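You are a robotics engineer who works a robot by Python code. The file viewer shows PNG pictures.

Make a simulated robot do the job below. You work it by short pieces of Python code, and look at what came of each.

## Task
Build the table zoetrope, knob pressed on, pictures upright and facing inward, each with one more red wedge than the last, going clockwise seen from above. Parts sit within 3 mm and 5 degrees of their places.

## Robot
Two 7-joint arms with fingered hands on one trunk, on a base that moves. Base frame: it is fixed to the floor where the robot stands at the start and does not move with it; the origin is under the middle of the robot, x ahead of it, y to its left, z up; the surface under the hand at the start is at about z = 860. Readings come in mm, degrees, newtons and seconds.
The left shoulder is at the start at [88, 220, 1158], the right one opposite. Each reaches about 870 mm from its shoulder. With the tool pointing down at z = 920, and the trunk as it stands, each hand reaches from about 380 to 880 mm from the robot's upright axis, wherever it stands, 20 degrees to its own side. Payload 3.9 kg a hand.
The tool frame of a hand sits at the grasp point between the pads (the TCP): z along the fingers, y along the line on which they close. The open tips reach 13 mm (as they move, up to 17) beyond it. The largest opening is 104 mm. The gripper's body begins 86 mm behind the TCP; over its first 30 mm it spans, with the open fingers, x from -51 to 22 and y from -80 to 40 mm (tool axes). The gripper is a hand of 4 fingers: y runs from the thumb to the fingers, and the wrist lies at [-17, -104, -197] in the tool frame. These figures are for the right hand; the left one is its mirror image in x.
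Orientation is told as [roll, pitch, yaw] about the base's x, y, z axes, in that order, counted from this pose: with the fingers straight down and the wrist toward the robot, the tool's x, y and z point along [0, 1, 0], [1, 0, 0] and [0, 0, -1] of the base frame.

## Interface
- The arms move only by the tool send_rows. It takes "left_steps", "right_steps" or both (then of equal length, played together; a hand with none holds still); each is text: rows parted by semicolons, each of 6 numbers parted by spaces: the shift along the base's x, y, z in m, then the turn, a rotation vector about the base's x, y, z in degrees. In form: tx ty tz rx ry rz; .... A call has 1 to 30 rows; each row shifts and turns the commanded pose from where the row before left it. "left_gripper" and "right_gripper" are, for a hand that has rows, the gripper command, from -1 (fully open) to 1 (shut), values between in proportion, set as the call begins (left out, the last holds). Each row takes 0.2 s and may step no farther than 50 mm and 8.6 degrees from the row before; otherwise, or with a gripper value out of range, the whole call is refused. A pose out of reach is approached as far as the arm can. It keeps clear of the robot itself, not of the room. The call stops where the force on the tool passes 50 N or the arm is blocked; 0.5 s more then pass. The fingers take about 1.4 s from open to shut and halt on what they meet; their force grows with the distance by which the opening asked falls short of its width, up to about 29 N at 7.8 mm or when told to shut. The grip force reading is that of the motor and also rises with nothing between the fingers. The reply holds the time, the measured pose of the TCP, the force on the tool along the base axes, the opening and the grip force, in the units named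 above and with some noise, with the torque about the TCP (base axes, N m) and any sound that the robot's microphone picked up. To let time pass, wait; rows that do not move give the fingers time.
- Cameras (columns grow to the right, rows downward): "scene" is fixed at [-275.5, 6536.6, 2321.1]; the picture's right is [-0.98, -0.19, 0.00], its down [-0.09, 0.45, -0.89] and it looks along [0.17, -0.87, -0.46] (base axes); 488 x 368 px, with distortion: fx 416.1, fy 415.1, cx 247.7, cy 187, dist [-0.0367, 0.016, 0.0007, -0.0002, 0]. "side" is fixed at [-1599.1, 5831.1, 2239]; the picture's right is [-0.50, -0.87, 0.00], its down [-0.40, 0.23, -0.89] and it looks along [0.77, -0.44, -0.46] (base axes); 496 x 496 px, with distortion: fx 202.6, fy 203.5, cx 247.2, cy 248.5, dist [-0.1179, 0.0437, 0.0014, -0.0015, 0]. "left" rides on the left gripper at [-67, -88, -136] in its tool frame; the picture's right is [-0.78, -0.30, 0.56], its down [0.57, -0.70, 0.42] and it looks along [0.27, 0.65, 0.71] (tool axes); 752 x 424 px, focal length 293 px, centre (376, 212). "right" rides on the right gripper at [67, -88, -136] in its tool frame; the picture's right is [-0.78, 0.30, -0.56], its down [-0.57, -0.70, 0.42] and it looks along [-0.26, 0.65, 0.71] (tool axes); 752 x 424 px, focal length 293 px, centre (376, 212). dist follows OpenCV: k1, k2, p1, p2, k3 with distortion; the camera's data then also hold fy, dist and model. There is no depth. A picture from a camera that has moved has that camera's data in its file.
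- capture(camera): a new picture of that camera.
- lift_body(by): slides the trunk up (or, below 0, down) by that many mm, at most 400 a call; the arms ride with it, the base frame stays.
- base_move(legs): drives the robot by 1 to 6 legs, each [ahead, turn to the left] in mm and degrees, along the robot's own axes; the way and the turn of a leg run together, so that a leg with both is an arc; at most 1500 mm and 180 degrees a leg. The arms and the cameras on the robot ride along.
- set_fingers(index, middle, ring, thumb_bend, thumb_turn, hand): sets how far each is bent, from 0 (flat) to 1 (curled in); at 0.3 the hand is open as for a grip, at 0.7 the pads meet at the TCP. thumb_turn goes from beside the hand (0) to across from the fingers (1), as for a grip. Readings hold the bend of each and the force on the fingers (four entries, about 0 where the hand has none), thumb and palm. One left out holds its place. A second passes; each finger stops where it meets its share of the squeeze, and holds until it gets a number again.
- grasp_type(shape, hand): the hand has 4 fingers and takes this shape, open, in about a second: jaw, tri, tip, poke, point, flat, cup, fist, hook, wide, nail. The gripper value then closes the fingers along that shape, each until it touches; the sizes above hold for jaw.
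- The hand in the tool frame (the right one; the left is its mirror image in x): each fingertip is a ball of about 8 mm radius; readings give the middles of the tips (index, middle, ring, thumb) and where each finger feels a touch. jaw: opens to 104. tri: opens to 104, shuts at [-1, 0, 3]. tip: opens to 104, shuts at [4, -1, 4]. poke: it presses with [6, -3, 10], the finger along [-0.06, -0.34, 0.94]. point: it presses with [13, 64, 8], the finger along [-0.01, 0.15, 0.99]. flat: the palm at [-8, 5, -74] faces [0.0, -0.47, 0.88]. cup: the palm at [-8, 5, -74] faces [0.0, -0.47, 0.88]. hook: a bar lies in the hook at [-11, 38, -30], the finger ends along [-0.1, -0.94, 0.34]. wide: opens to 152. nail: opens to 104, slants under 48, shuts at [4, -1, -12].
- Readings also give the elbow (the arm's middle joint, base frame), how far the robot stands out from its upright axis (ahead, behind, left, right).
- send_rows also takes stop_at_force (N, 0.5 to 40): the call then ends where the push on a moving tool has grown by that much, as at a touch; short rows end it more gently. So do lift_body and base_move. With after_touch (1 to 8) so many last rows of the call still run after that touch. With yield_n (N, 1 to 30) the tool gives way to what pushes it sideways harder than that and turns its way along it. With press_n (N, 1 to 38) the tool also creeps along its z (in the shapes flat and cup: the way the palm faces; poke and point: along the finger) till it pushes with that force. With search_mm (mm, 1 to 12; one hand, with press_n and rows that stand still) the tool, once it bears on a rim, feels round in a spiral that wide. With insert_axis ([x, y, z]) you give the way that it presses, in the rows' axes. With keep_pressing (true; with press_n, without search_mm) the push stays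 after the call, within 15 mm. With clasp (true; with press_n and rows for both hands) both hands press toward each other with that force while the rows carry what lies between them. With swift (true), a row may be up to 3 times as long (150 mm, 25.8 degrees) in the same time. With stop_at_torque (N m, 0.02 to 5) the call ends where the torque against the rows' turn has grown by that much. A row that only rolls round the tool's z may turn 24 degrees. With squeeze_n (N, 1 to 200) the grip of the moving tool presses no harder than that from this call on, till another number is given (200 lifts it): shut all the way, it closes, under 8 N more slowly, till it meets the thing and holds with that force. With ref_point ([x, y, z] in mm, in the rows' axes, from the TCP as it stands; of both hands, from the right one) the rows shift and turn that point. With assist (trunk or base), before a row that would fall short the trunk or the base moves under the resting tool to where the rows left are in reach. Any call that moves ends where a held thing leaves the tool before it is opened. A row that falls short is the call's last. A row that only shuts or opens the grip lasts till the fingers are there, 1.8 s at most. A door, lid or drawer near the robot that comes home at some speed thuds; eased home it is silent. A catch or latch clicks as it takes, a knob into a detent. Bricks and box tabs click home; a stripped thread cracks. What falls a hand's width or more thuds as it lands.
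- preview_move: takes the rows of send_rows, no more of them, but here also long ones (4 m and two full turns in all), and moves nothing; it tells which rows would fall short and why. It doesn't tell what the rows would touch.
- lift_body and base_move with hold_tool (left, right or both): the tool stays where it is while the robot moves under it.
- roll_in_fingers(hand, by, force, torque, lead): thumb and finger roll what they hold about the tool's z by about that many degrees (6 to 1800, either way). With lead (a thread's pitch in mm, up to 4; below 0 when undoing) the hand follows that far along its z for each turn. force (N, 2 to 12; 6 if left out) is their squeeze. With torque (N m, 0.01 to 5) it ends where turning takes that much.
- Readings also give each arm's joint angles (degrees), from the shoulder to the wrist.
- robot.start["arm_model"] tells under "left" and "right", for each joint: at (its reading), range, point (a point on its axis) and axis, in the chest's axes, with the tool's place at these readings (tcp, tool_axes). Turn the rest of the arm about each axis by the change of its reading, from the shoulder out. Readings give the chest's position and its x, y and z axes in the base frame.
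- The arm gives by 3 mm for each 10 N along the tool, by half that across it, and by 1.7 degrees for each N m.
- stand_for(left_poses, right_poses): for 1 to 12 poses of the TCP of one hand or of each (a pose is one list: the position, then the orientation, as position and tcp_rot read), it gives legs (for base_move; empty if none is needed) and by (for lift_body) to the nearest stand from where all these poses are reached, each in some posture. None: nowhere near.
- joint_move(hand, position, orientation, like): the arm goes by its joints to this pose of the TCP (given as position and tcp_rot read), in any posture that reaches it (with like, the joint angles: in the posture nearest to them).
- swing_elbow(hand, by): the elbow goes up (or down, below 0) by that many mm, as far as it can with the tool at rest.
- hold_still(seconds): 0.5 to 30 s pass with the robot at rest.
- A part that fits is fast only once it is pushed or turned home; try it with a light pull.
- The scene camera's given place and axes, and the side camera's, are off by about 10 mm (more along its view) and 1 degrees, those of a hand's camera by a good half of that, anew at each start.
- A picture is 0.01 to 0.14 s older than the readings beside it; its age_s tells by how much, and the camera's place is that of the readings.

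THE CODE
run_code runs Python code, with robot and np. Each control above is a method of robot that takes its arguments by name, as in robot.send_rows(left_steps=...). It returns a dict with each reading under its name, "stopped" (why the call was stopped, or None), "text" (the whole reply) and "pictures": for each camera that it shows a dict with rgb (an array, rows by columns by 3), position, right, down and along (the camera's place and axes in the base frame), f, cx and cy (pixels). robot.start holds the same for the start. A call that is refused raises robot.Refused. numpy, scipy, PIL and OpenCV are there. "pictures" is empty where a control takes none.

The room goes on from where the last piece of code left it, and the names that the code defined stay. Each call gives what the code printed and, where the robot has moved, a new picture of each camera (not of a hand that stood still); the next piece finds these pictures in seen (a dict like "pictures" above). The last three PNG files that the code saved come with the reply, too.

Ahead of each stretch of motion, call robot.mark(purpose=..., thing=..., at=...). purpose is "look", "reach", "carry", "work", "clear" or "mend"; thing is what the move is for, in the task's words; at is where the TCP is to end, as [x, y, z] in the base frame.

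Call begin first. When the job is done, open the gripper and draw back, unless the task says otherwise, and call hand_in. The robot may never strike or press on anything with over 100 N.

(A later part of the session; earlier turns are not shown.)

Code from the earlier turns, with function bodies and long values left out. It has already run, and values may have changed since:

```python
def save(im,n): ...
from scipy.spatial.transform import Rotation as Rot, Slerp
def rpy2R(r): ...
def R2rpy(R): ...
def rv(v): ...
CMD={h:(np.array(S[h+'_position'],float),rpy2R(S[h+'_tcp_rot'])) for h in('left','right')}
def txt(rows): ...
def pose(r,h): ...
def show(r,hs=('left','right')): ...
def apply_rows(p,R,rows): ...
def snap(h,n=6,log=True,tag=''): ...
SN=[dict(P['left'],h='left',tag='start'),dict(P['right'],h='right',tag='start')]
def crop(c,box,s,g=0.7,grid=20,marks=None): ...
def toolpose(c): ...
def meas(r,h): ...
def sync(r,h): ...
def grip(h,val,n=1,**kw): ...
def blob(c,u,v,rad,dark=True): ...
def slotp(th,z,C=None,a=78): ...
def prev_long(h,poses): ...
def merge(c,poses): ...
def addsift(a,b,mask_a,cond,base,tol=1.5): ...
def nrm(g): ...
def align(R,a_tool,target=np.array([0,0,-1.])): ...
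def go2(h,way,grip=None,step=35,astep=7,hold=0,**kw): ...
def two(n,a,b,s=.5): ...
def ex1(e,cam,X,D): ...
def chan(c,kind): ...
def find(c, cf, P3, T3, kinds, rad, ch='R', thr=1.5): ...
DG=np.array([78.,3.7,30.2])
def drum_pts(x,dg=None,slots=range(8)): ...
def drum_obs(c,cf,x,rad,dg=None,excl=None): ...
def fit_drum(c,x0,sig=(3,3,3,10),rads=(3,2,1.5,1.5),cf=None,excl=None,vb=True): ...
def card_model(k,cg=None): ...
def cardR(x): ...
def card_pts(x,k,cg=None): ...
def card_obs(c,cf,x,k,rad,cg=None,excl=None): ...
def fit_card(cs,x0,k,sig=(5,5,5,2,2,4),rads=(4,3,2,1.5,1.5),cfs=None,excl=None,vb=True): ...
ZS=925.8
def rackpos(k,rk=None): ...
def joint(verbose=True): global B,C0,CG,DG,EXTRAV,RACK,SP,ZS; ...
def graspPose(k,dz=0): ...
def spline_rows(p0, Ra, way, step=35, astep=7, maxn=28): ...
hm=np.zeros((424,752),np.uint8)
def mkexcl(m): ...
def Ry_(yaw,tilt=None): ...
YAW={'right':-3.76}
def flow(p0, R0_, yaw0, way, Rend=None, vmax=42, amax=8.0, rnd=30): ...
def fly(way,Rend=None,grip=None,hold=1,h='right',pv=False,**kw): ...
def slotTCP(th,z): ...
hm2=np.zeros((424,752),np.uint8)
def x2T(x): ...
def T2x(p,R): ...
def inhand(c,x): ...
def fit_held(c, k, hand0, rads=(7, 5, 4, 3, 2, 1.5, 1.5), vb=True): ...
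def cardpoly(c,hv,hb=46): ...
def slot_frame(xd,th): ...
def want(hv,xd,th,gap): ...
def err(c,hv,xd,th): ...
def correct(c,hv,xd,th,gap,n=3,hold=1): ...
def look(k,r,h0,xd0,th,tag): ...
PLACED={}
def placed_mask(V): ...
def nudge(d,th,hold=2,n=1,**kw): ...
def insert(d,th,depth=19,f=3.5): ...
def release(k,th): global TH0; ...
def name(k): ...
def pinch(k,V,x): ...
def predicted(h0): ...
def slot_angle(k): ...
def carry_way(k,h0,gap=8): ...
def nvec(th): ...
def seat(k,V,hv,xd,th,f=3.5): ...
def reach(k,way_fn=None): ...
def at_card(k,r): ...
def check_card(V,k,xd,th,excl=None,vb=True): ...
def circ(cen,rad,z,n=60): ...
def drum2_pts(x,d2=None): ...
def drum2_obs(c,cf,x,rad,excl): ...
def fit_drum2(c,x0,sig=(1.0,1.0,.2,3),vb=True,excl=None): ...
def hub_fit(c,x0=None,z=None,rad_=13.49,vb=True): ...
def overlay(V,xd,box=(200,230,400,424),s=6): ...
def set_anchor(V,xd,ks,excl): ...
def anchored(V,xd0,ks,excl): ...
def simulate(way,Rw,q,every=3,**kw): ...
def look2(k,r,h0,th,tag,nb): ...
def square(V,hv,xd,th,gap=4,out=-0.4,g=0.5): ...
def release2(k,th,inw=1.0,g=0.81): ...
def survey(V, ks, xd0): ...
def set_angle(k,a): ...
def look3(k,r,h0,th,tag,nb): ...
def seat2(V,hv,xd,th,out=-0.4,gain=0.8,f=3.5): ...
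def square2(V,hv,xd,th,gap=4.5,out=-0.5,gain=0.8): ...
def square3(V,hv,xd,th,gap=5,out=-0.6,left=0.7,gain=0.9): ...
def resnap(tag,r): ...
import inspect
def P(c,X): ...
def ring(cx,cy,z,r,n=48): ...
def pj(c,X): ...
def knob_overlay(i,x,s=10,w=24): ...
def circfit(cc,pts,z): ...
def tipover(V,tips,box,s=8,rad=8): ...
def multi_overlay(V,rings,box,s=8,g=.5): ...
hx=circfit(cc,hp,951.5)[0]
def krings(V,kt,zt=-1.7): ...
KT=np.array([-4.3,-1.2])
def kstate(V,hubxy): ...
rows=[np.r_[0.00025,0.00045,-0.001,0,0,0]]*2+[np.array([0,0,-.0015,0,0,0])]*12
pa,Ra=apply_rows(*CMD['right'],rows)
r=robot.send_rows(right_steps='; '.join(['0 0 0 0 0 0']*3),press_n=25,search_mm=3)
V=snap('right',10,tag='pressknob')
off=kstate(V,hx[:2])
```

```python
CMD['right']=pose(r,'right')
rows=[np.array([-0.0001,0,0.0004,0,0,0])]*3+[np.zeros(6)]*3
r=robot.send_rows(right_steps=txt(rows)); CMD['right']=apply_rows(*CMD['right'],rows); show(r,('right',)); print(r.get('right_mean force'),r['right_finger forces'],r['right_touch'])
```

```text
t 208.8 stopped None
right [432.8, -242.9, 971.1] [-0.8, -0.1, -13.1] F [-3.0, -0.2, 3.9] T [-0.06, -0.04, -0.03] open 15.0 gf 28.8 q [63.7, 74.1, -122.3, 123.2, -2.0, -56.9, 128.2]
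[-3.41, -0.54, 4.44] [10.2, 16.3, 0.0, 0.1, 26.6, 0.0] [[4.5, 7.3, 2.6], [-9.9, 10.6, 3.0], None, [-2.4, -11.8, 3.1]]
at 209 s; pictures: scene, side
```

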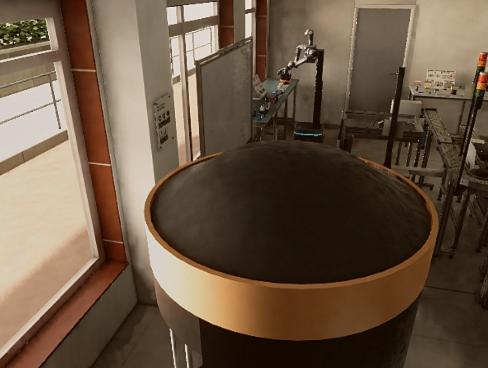

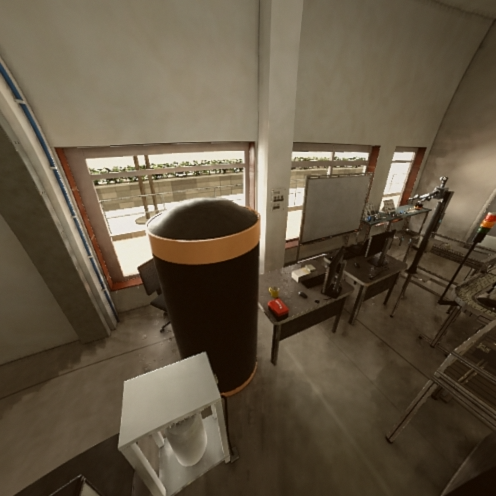

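```python
rows=[np.array([-0.0004,-0.00005,0.0008,0,0,0])]*3+[np.zeros(6)]*3
r=robot.send_rows(right_steps=txt(rows)); CMD['right']=apply_rows(*CMD['right'],rows); show(r,('right',)); print(r.get('right_mean force'),r['right_finger forces'],r['right_touch'])
```

```text
t 210.2 stopped None
right [431.4, -244.7, 972.6] [-0.8, -0.2, -13.1] F [-2.1, 0.2, -1.0] T [0.0, -0.04, 0.0] open 14.0 gf 20.0 q [63.6, 74.3, -122.3, 123.6, -2.3, -57.2, 128.2]
[-0.56, 0.48, -1.29] [8.0, 11.8, 0.1, 0.0, 18.0, 0.0] [[4.2, 8.0, 4.3], [-10.4, 12.1, 3.8], None, [-1.7, -11.8, 3.1]]
at 210 s; pictures: scene, side
```

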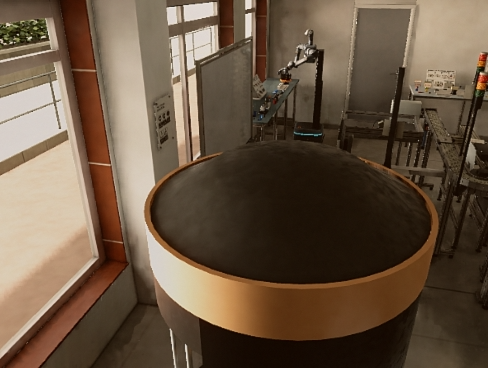

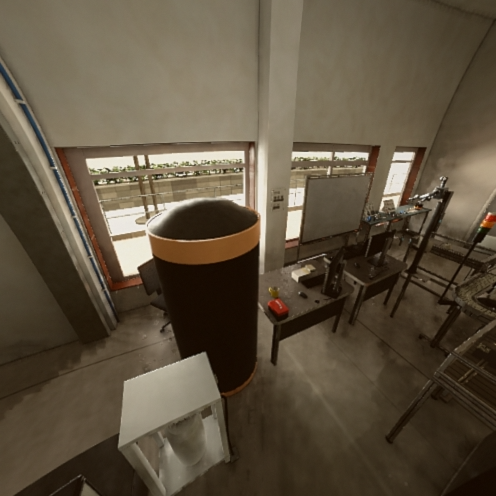

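```python
V=snap('right',10,tag='pullknob'); merge(V,[r['right_position']]); off=kstate(V,hx[:2])
Vp=[c for c in SN if c.get('tag')=='pressknob'][-1]
a=crop(Vp,(310,235,420,325),7,0.45,10); b=crop(V,(310,235,420,325),7,0.45,10)
save(np.hstack([np.array(a),np.array(b)]),'a.png'); save(V['rgb'].astype(np.uint8),'b.png')
```

```text
TCP [ 431.55 -244.46  972.53] knob bottom [ 429.39 -248.66  954.29] off [-1.77  0.92] rpy [ -0.86  -0.14 -13.05]
at 210 s; pictures: a.png, b.png
```

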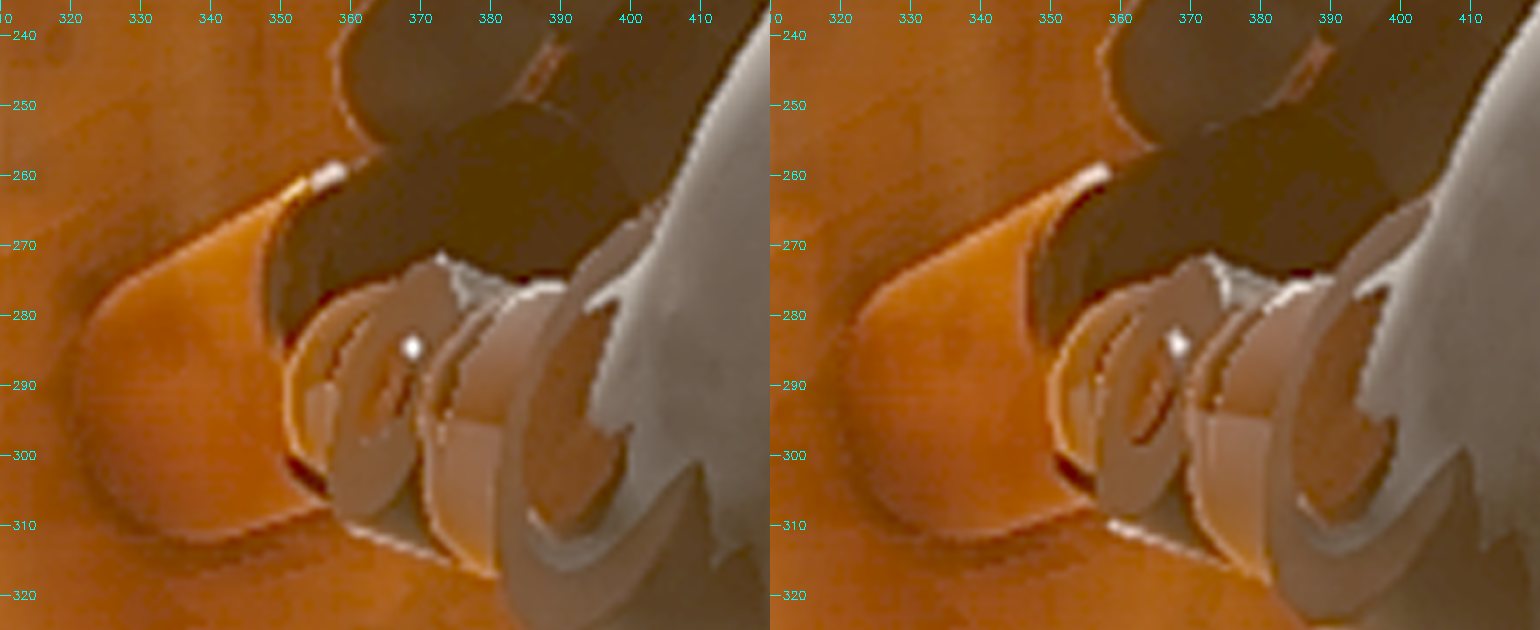

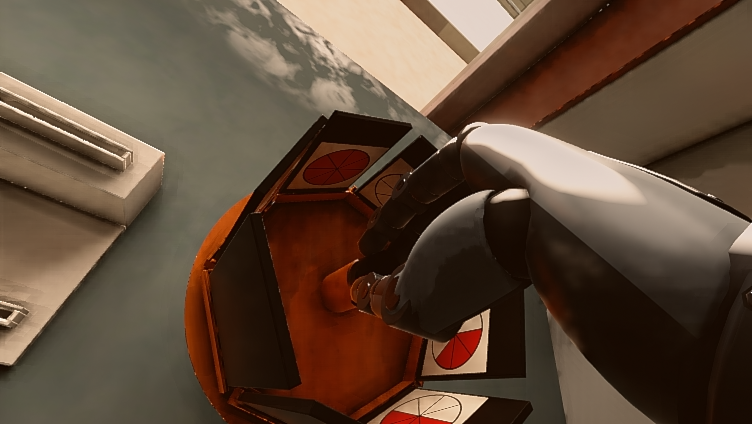

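```python
robot.mark(purpose='clear',thing='knob',at=[432.0,-245.0,1045.0])
rows=[np.array([0,0,-0.0004,0,0,0])]+[np.zeros(6)]*3
r=robot.send_rows(right_steps=txt(rows),right_gripper=0.45); CMD['right']=apply_rows(*CMD['right'],rows); show(r,('right',)); print(r['right_finger forces'],r['right_fingertips'])
if max(r['right_finger forces'])<0.5:
    V1=snap('right',8,tag='relknob'); merge(V1,[r['right_position']])
    p0=CMD['right'][0]; YAW['right']=-13.2
    r=fly([((p0[0],p0[1],1045),-13.2)],hold=1,vmax=30)
    V=snap('right',10,tag='aboveknob'); merge(V,[r['right_position']])
    save(crop(V1,(170,90,560,424),3,0.55,40),'b.png')
    save(crop(V,(170,130,520,424),4,0.55,20),'a.png')
```

```text
t 212.0 stopped None
right [433.0, -245.3, 973.2] [-0.8, -0.1, -13.1] F [0.4, 0.3, 0.2] T [0.0, 0.02, 0.0] open 30.6 gf 0.0 q [63.6, 74.5, -122.3, 123.5, -2.3, -57.0, 128.2]
[0.0, 0.0, 0.0, 0.1, 0.0, 0.0] [[8.5, 22.7, 2.9], [-10.5, 21.8, 3.3], [-29.9, -7.0, -53.3], [0.2, -22.8, 2.6]]
t 213.5 stopped None
right [433.9, -246.7, 1041.9] [0.2, 0.2, -13.1] F [-0.3, 0.1, 0.4] T [-0.03, -0.01, 0.01] open 30.4 gf 0.0 q [70.8, 85.2, -121.7, 135.0, 4.5, -56.9, 120.2]
cmd [ 431.3 -243.2 1045. ] [  0.    0.  -13.2] [0.1, 0.0, 0.1, 0.1, 0.0, 0.0]
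at 214 s; pictures: scene, right, side, b.png, a.png
```

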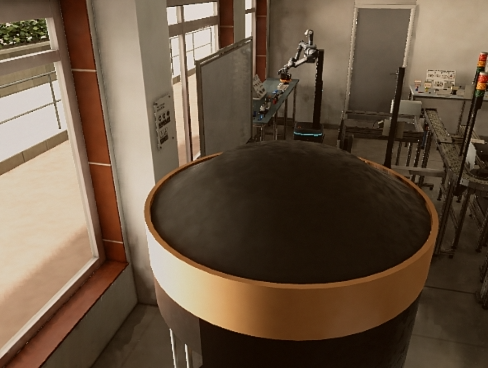

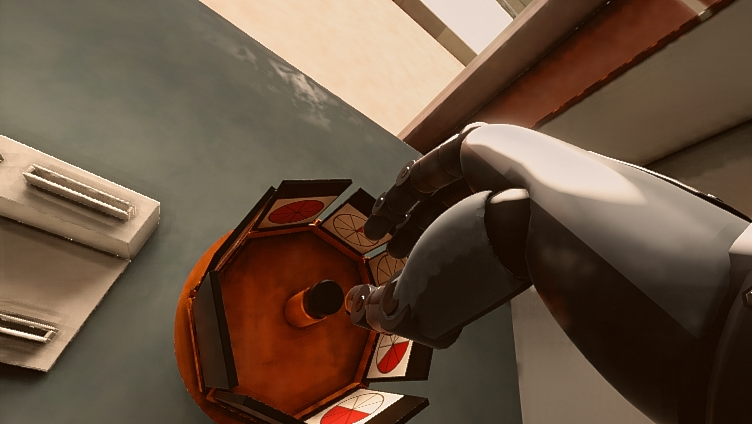

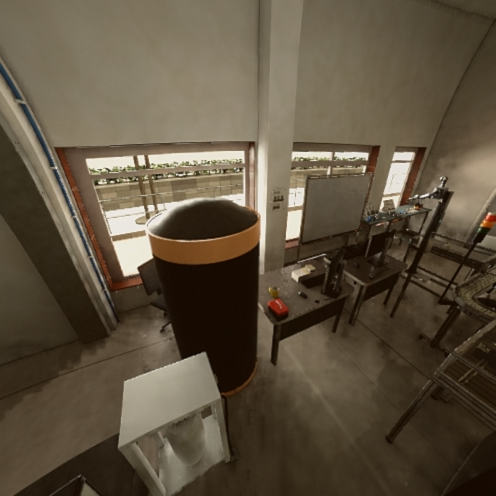

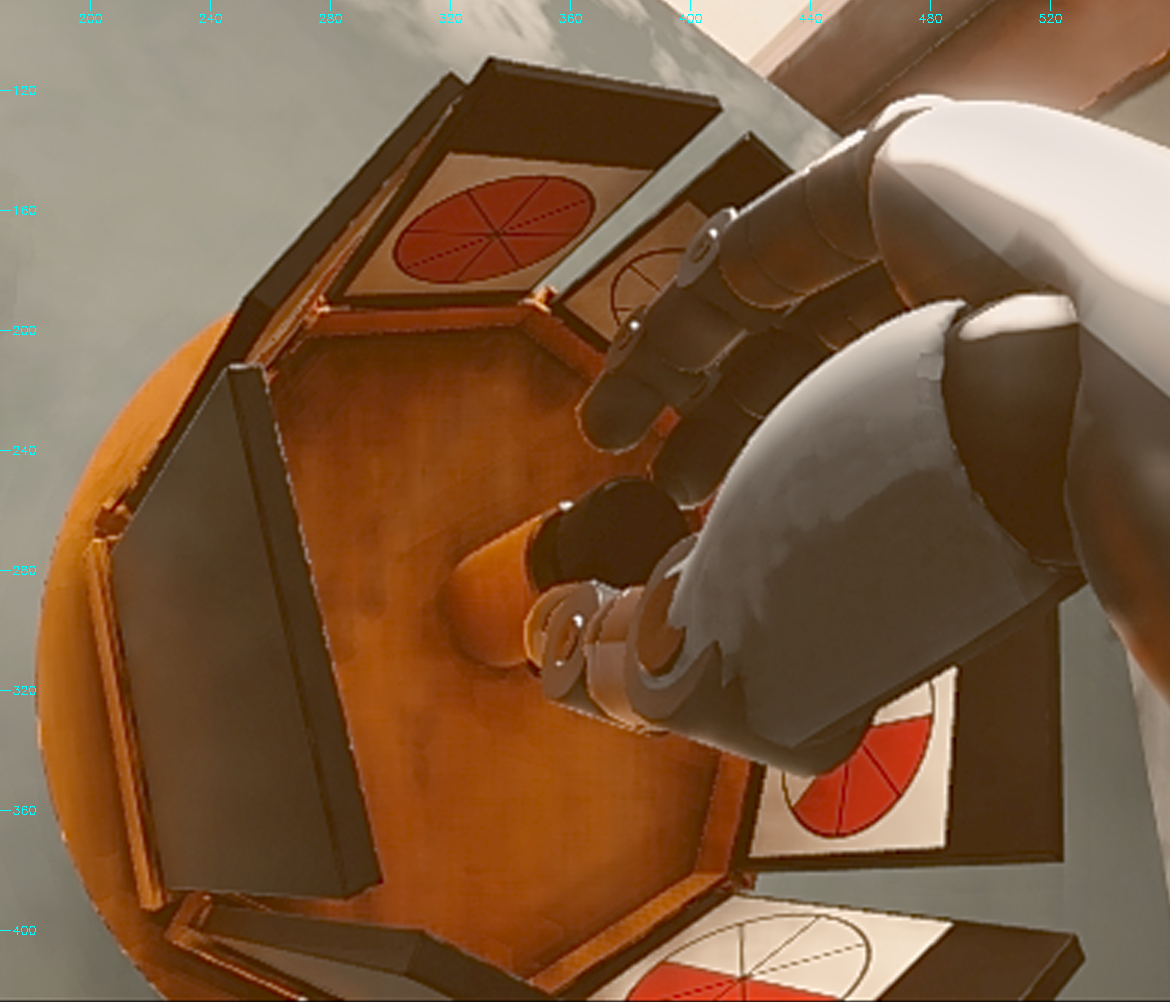

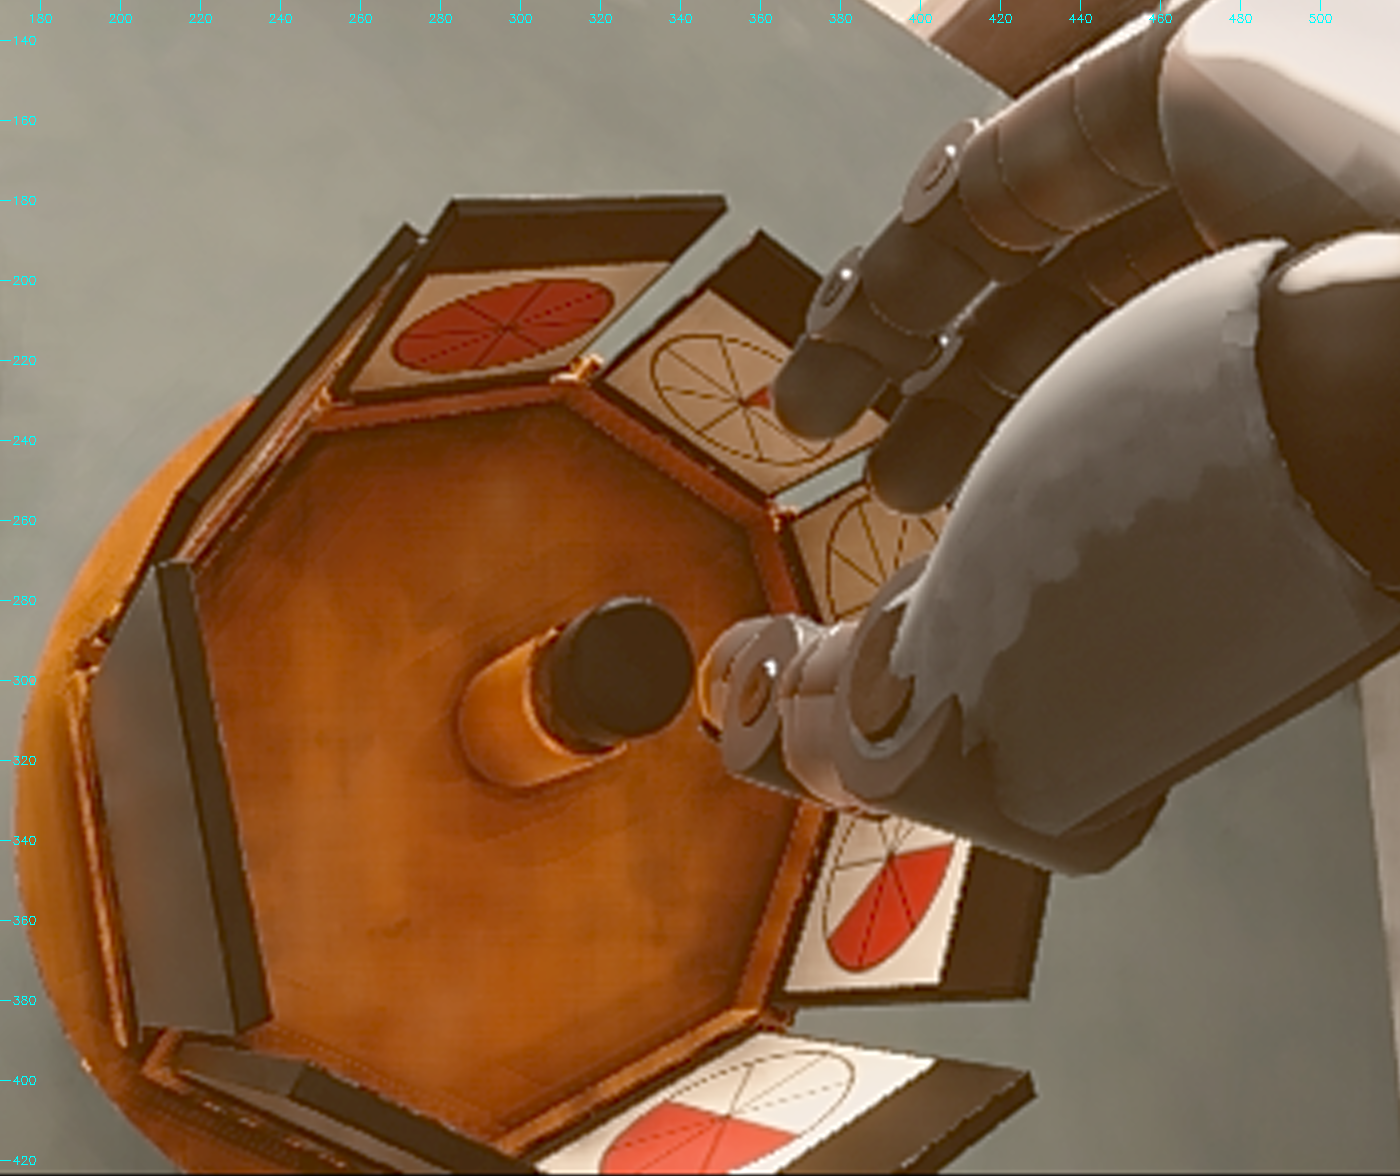

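```python
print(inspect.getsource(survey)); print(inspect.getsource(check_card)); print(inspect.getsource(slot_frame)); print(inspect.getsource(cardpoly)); print(DG,PLACED)
V['cexcl']=mkexcl(hm); V['dexcl']=mkexcl(hm)
xs=survey(V,(8,1,3,4),np.r_[431.2,-249.3,ZS,31.3])
V1['cexcl']=mkexcl(hm)
xs1=survey(V1,(8,3,4),np.r_[431.2,-249.3,ZS,31.3])
```

```text
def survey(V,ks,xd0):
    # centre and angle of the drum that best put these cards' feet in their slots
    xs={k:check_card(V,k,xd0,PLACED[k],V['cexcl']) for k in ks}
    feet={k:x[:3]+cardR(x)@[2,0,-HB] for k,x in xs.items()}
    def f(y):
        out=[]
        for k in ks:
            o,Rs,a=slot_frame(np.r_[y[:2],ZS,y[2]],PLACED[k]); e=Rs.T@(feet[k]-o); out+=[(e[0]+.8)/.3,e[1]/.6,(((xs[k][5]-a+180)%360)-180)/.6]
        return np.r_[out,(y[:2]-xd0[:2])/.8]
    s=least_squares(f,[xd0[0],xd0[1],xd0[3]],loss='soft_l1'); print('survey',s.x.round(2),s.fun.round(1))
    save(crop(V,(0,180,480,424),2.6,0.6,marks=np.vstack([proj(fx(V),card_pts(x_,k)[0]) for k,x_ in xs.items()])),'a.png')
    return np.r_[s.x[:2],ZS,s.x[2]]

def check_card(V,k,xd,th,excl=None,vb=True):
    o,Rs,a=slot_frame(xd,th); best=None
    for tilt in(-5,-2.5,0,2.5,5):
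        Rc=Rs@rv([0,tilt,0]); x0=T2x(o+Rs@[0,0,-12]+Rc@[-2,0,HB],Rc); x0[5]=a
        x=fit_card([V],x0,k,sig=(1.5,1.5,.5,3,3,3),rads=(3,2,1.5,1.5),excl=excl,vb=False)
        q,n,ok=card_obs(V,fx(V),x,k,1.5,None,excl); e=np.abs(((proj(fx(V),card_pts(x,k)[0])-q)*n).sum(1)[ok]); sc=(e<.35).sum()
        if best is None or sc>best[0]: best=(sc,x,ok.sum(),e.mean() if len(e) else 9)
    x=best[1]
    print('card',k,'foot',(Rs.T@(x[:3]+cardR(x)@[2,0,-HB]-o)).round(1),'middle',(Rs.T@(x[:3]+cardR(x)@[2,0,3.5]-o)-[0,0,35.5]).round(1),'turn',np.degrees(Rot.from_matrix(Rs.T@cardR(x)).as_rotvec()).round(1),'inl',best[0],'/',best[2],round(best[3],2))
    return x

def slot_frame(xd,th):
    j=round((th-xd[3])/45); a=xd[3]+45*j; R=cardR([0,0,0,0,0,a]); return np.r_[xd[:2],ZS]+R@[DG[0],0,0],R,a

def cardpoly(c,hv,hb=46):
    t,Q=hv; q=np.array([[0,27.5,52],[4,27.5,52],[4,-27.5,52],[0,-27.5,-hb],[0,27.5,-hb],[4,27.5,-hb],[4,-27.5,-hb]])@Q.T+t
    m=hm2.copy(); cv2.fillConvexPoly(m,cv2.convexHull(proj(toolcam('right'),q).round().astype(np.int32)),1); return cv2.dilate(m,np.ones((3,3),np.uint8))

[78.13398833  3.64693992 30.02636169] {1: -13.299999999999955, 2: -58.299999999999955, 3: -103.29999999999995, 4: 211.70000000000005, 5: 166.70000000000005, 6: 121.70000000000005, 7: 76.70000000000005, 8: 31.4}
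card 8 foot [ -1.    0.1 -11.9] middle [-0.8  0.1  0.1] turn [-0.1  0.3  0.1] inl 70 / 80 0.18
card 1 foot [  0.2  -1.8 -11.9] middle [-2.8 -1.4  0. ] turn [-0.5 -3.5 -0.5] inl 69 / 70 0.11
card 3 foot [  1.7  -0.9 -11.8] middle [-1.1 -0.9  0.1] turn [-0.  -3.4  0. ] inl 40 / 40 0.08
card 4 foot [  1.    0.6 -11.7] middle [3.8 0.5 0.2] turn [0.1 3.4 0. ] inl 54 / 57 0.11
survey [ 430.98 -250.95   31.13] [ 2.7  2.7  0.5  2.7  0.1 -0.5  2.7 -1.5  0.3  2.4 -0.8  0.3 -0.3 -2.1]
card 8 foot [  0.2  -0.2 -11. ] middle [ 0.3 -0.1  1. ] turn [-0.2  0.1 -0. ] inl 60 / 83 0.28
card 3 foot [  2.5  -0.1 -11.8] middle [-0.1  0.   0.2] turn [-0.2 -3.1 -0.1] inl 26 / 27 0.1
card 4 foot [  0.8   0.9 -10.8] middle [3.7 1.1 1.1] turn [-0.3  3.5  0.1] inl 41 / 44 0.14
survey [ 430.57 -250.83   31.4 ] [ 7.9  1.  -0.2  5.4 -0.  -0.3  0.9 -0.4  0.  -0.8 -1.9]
at 214 s; pictures: a.png
```

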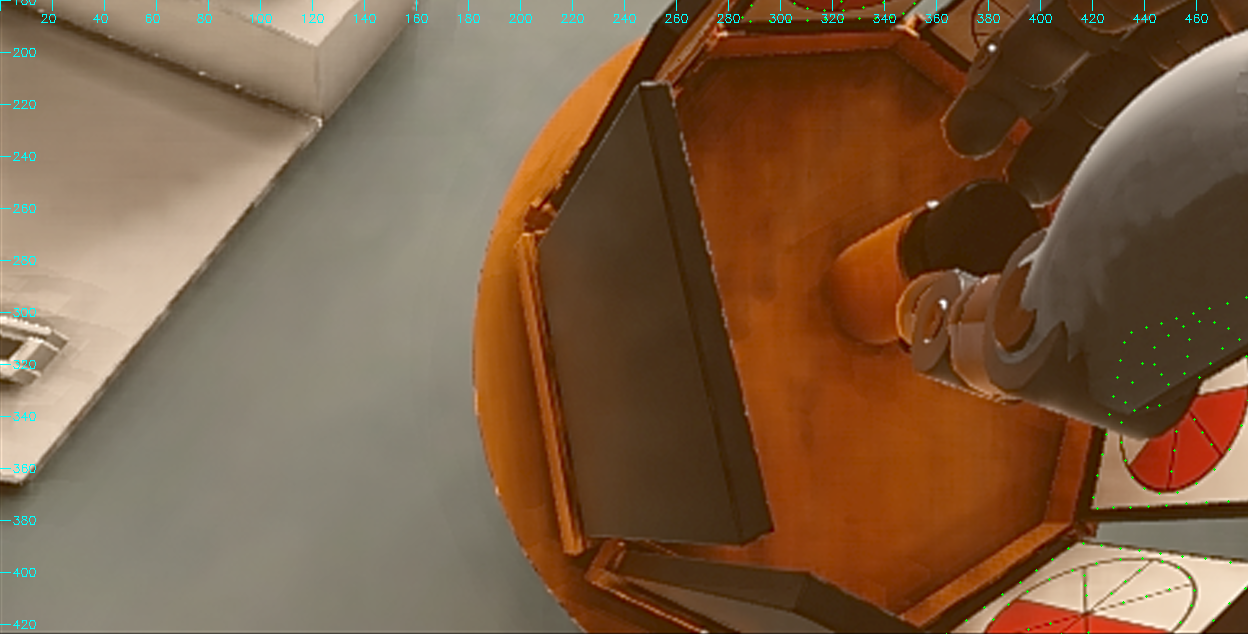

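```python
def card_edges(xd,k,lean=0,W=27.5):
    o,Rs,a=slot_frame(xd,PLACED[k]); Rc=Rs@rv([0,lean,0]); piv=o+[0,0,-6]
    E=[]
    def seg(a,b,n): return np.linspace(a,b,n)
    for d in(-2,2):
        E+=[seg([d,-W,90],[d,W,90],14),seg([d,-W,6],[d,-W,90],14),seg([d,W,6],[d,W,90],14)]
    return np.vstack(E)@Rc.T+piv
xd=np.r_[431.0,-250.2,ZS,31.2]
R_=[(card_edges(xd,k),(0,255,0)) for k in range(1,9)]+[(ring(xd[0],xd[1],951.5,13.6),(0,255,255)),(ring(xd[0],xd[1],973,12.5),(0,255,255))]
save(multi_overlay(V,R_,(170,160,450,424),5,.5),'a.png')
save(multi_overlay(V1,R_,(170,95,550,424),4,.5),'b.png')
```

```text
at 214 s; pictures: a.png, b.png
```

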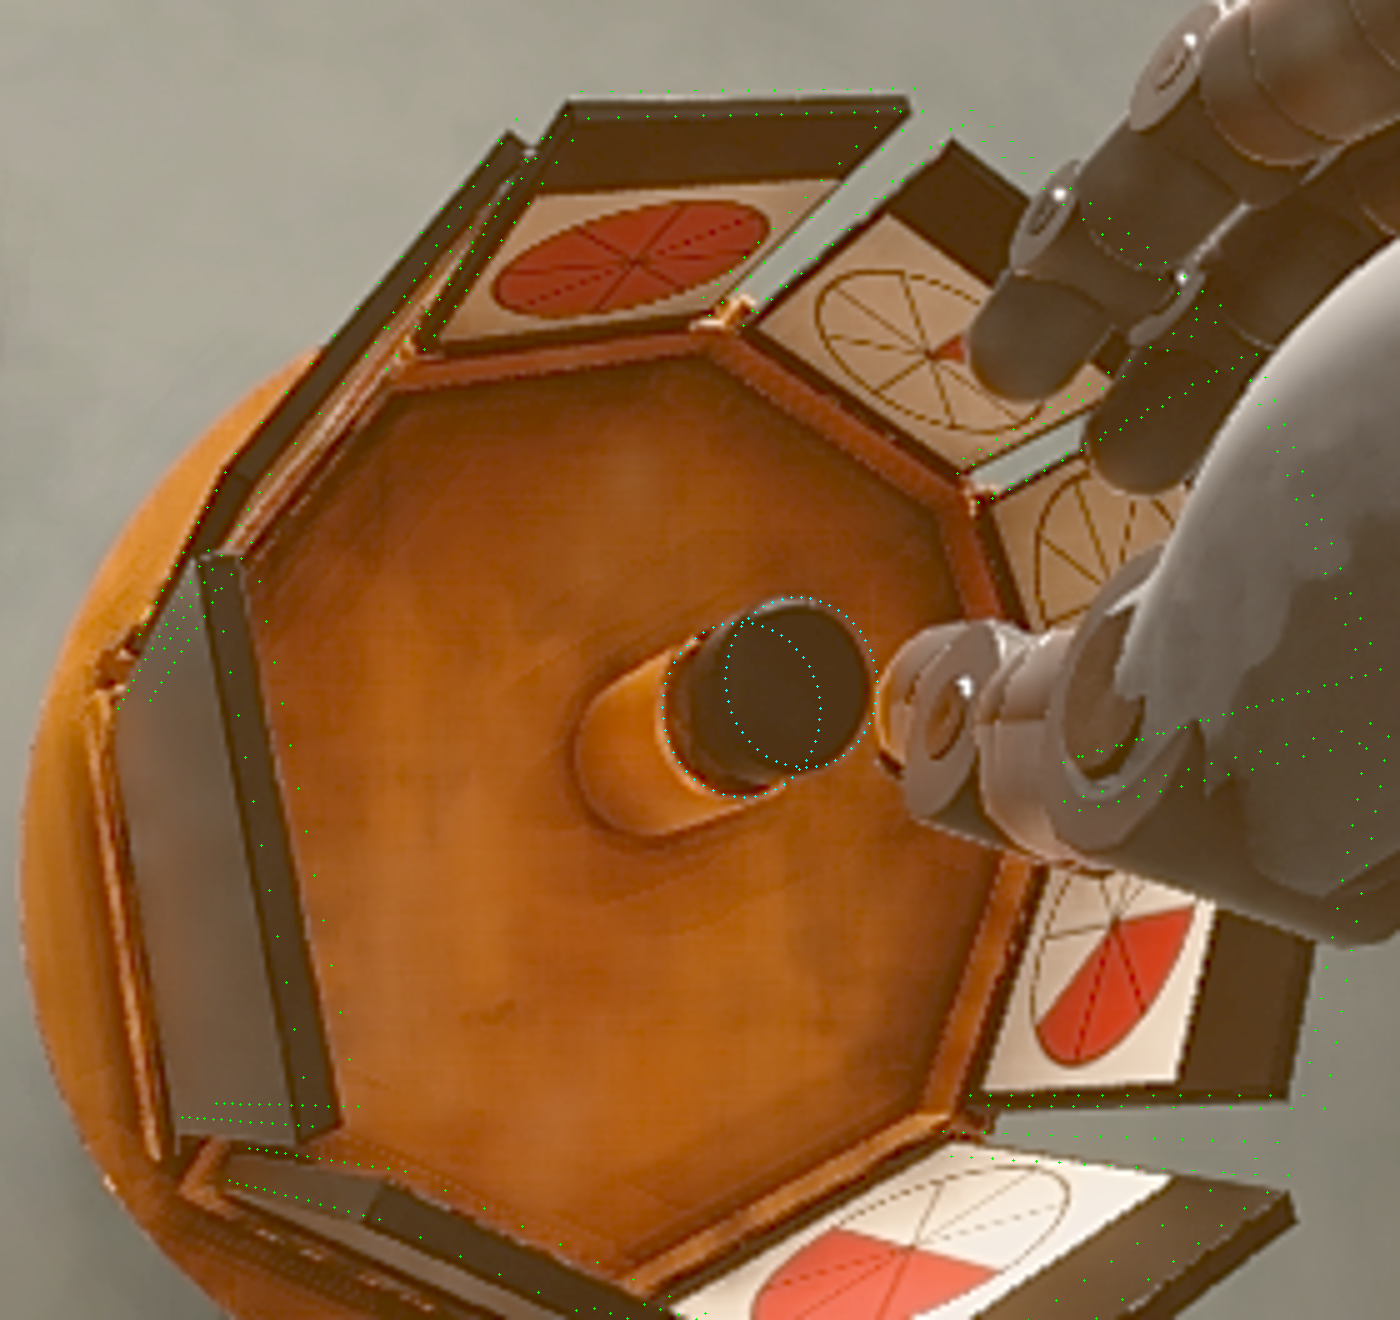

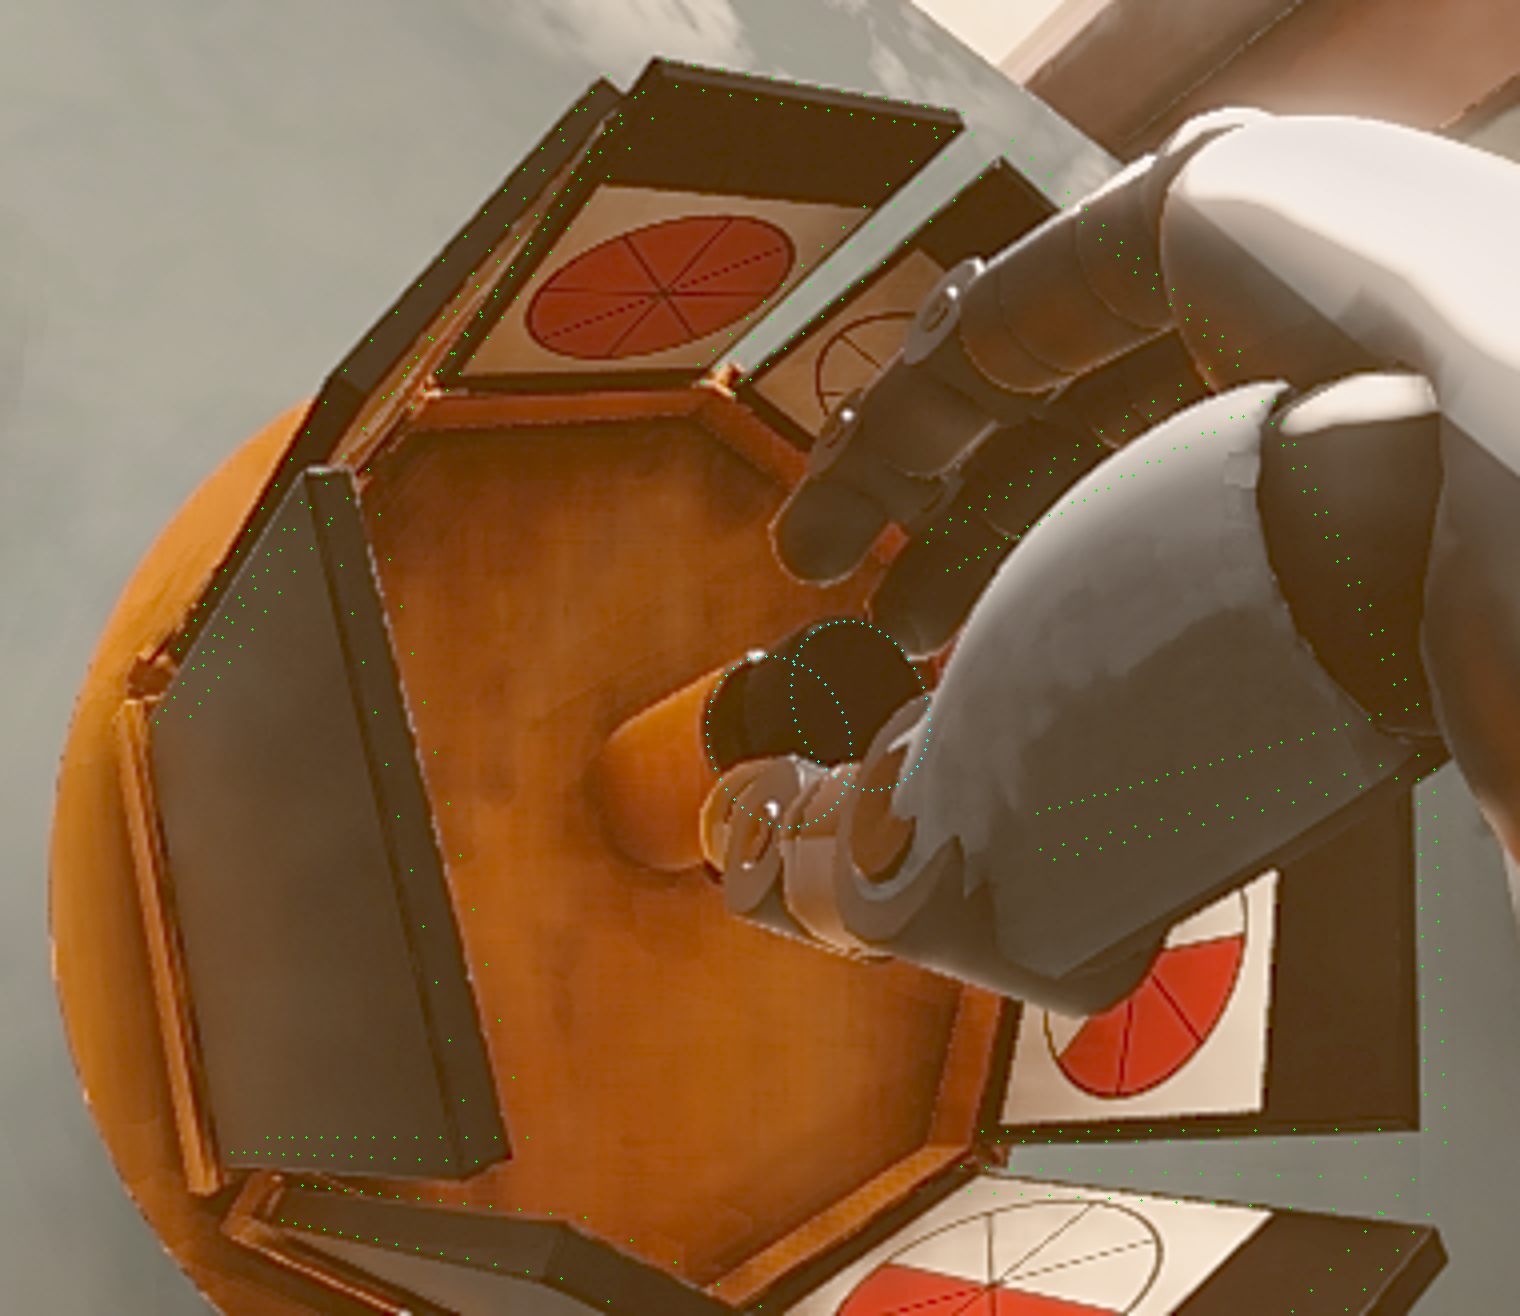

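```python
xd=np.r_[431.1,-250.0,ZS,31.2]
for k in (2,1,3,4,8): check_card(V,k,xd,PLACED[k],V['cexcl'])
CC=np.r_[431.1,-249.8,0]
def pinchpos(k,rev,z=1003):
    a=slot_frame(xd,PLACED[k])[2]; yaw=((a+(180 if rev else 0))+180)%360-180
    return CC+78.1*nvec(a)+1.0*nvec(yaw)+1.0*nvec(yaw+90)+[0,0,z],yaw,a
P1=pinchpos(1,False); P4=pinchpos(4,True); P3=pinchpos(3,True); print(P1,P4,P3)
up=np.array([0,0,42.])
way=[(P1[0]+up,P1[1]),(P1[0],P1[1]),(P1[0]+up,P1[1]),(P4[0]+up,P4[1]),(P4[0],P4[1]),(P4[0]+up,P4[1]),(P3[0]+up,P3[1]),(P3[0],P3[1])]
p,R=CMD['right']; rows=[]
for q,yw in way:
    Rn=rpy2R([0,0,yw]); rows.append(np.r_[(q-p)/1000,np.degrees(Rot.from_matrix(Rn@R.T).as_rotvec())]); p,R=q,Rn
print(robot.preview_move(right_steps=txt(rows))['text'])
```

```text
card 2 foot [  0.5  -0.9 -12.1] middle [ 0.2 -1.1 -0.1] turn [ 0.2 -0.5 -0.5] inl 25 / 29 0.16
card 1 foot [  0.1  -1.  -11.9] middle [-2.8 -0.6 -0. ] turn [-0.5 -3.5 -0.4] inl 69 / 70 0.11
card 3 foot [  1.1  -0.8 -12. ] middle [-1.8 -0.8 -0.1] turn [-0.  -3.4  0.2] inl 40 / 40 0.08
card 4 foot [  0.5   0.2 -11.7] middle [3.3 0.1 0.2] turn [0.1 3.4 0.1] inl 54 / 57 0.11
card 8 foot [ -0.6   0.8 -11.9] middle [-0.3  0.8  0.1] turn [-0.1  0.3  0.2] inl 70 / 80 0.18
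(array([ 508.155255  , -267.69686221, 1003.        ]), np.float64(-13.800000000000011), np.float64(-13.8)) (array([ 364.63338853, -288.88451816, 1003.        ]), np.float64(31.200000000000045), np.float64(211.2)) (array([ 411.73793614, -324.43591952, 1003.        ]), np.float64(76.19999999999999), np.float64(-103.8))
every row is in reach
right fingertips at the last pose, as now bent (base frame): [[411.0, -302.0, 998.0], [430.0, -307.0, 998.0], [442.0, -340.0, 1055.0], [409.0, -349.0, 998.0]]
at 214 s; pictures: scene, side
```

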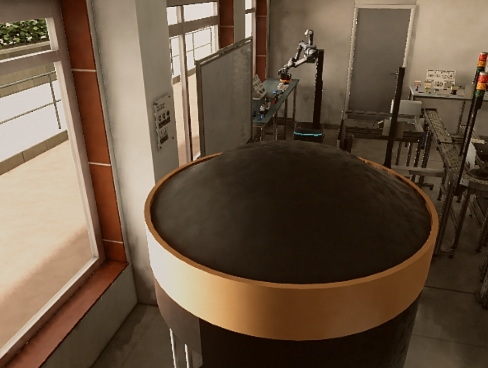

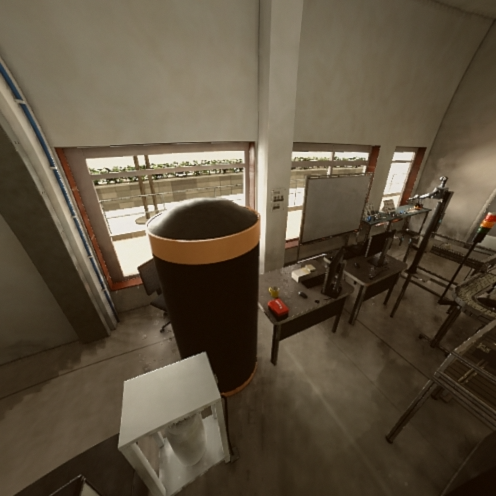

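```python
robot.mark(purpose='mend',thing=name(1),at=[float(v) for v in P1[0].round()])
c=P1[0]+np.array([-1.0,1.0,1.5])
r=fly([(c+[0,0,38],P1[1]),(c,P1[1])],hold=2,vmax=30,rnd=18)
V=snap('right',8,tag='fix1'); merge(V,[r['right_position']]); V['cexcl']=mkexcl(hm); V['dexcl']=mkexcl(hm)
p,R=toolpose(V); print(p,'want',P1[0],'radial err',(p-P1[0])@nvec(P1[2]))
y=hub_fit(V); 
for k in (8,1,2): check_card(V,k,xd,PLACED[k],V['cexcl'])
save(multi_overlay(V,[(card_edges(xd,k),(0,255,0)) for k in (7,8,1,2,3)]+[(ring(xd[0],xd[1],951.5,13.6),(0,255,255))],(170,190,520,424),4,.5),'a.png')
```

```text
t 215.4 stopped None
right [510.5, -267.2, 1001.6] [0.2, 0.3, -13.6] F [-0.6, -0.2, -0.9] T [0.0, 0.0, -0.02] open 30.4 gf 0.0 q [71.4, 75.6, -120.0, 117.0, 10.2, -47.2, 120.4]
cmd [ 507.2 -266.7 1004.5] [  0.    0.  -13.8] [0.1, 0.1, 0.0, 0.0, 0.1, 0.0]
[ 509.71408745 -267.55853906 1001.83229703] want [ 508.155255   -267.69686221 1003.        ] radial err 1.4808409280279977
fix1 hub [ 430.4  -255.68] n 7 res 0.11 score 7
card 8 foot [ -0.3   1.4 -11.4] middle [-0.   1.4  0.6] turn [-0.   0.3  0.3] inl 57 / 69 0.22
card 1 foot [  0.   -0.7 -11.8] middle [-2.7 -0.3  0.1] turn [-0.4 -3.3 -0.4] inl 45 / 48 0.13
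card 2 foot [ -0.   -1.5 -11.2] middle [-0.1 -1.4  0.8] turn [-0.  -0.1 -0.2] inl 49 / 53 0.17
at 215 s; pictures: scene, right, side, a.png
```

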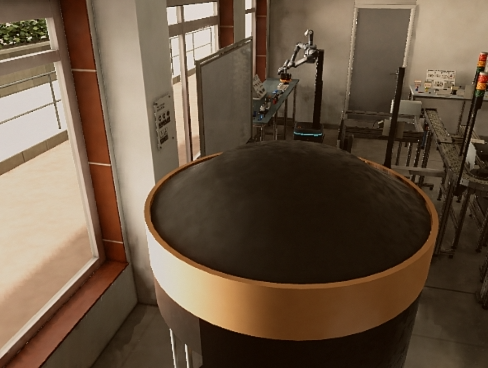

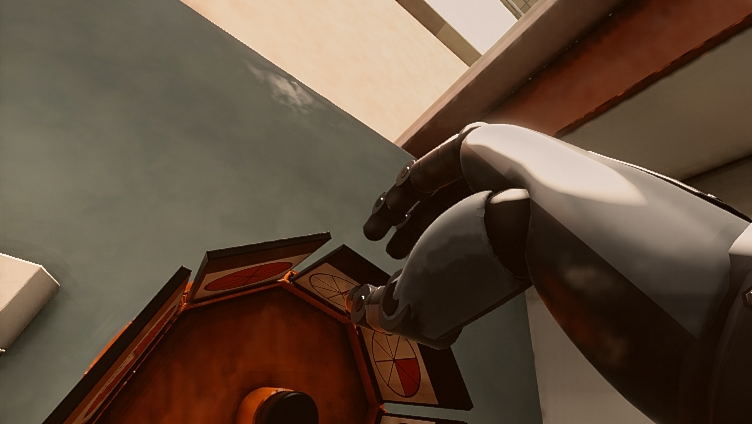

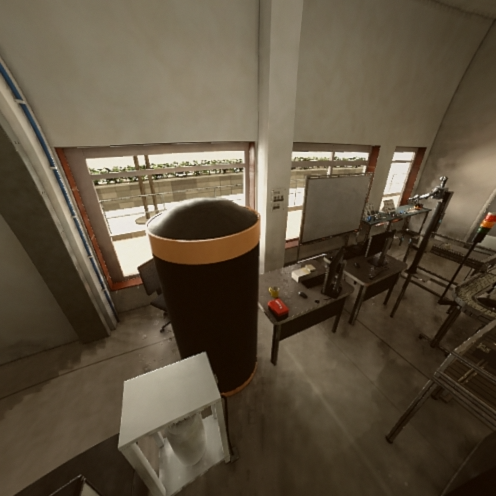

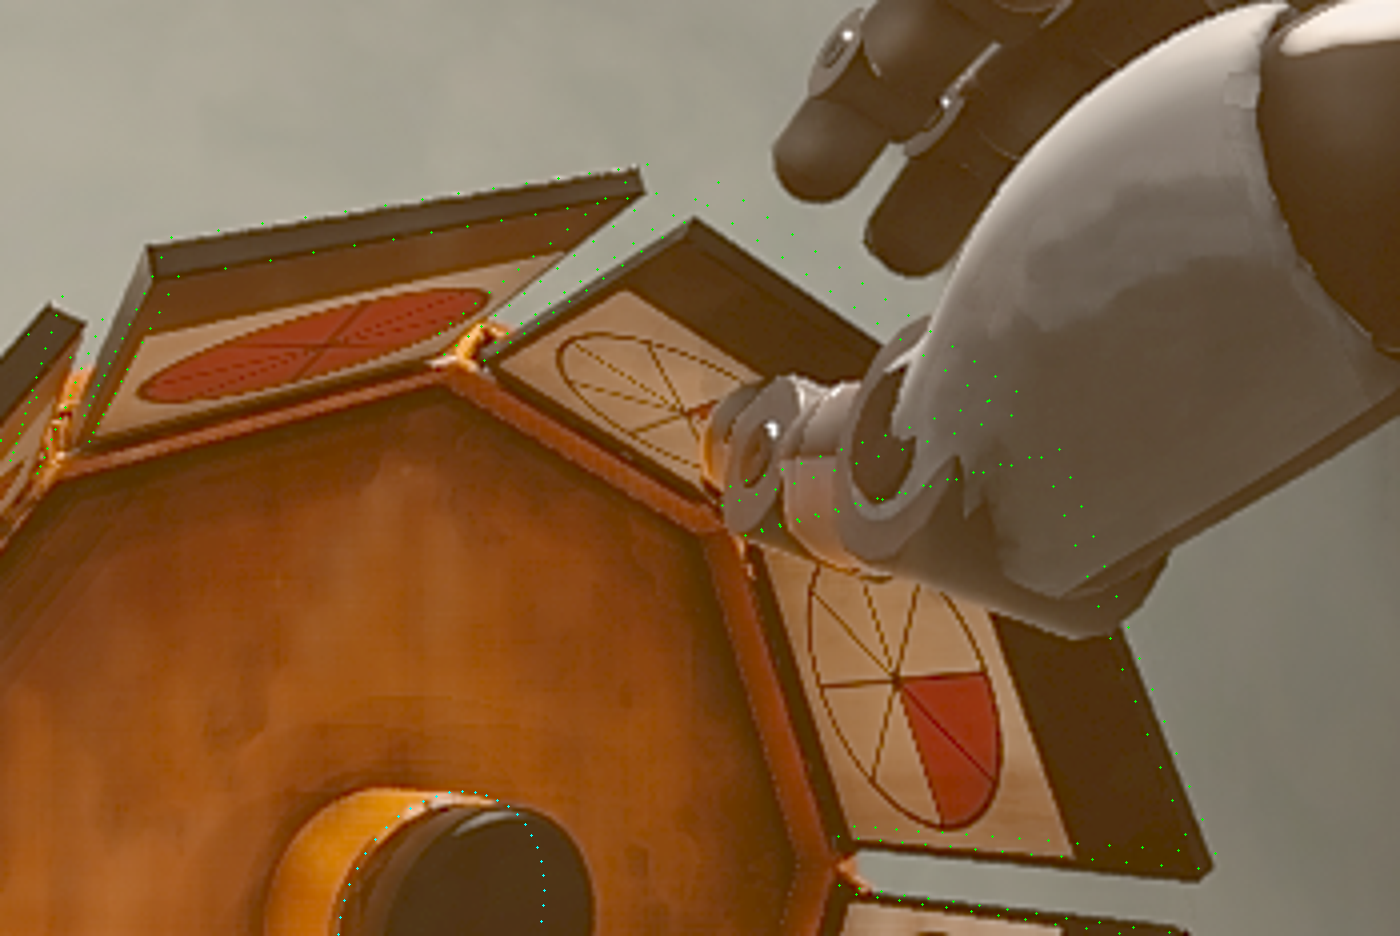

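```python
def pinch(dr,a,g=0.84):
    rows=[np.r_[dr*nvec(a)/1000,0,0,0]]+[np.zeros(6)]*4
    r=robot.send_rows(right_steps=txt(rows),right_gripper=g); CMD['right']=apply_rows(*CMD['right'],rows); show(r,('right',)); print(r['right_fingertips'],r['right_finger forces']); return r
r=pinch(-0.7,P1[2])
V=snap('right',8,tag='fix1b'); merge(V,[r['right_position']]); V['cexcl']=mkexcl(np.maximum(hm2,np.roll(hm2,(6,-3),(0,1))))
p,R=toolpose(V); print('radial err',(p-P1[0])@nvec(P1[2]))
for k in (8,1,2): check_card(V,k,xd,PLACED[k],V['cexcl'])
save(multi_overlay(V,[(card_edges(xd,k),(0,255,0)) for k in (7,8,1,2,3)]+[(ring(xd[0],xd[1],951.5,13.6),(0,255,255))],(170,190,520,424),4,.5),'a.png')
```

```text
t 217.7 stopped None
right [509.5, -267.2, 1001.8] [0.2, 0.3, -13.5] F [0.0, 0.6, -0.3] T [-0.01, 0.01, 0.0] open 8.9 gf 3.6 q [71.3, 75.7, -119.9, 117.3, 10.0, -47.4, 120.5]
[[7.9, 9.3, 2.1], [-11.1, 10.4, 3.2], [-30.7, -5.6, -60.1], [0.1, -10.0, 1.8]] [0.3, 0.0, 0.1, 0.1, 0.4, 0.0]
radial err 0.1908097780999938
card 8 foot [ -0.2   0.5 -11.7] middle [0.1 0.5 0.3] turn [ 0.   0.4 -0.3] inl 54 / 67 0.21
card 1 foot [ -0.5  -0.3 -11.8] middle [0.5 0.  0.2] turn [-0.4  1.2 -0.5] inl 58 / 58 0.12
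card 2 foot [ -1.3  -1.6 -10. ] middle [-1.6 -1.4  2. ] turn [-0.3 -0.4 -0.7] inl 70 / 74 0.14
at 218 s; pictures: scene, right, side, a.png
```

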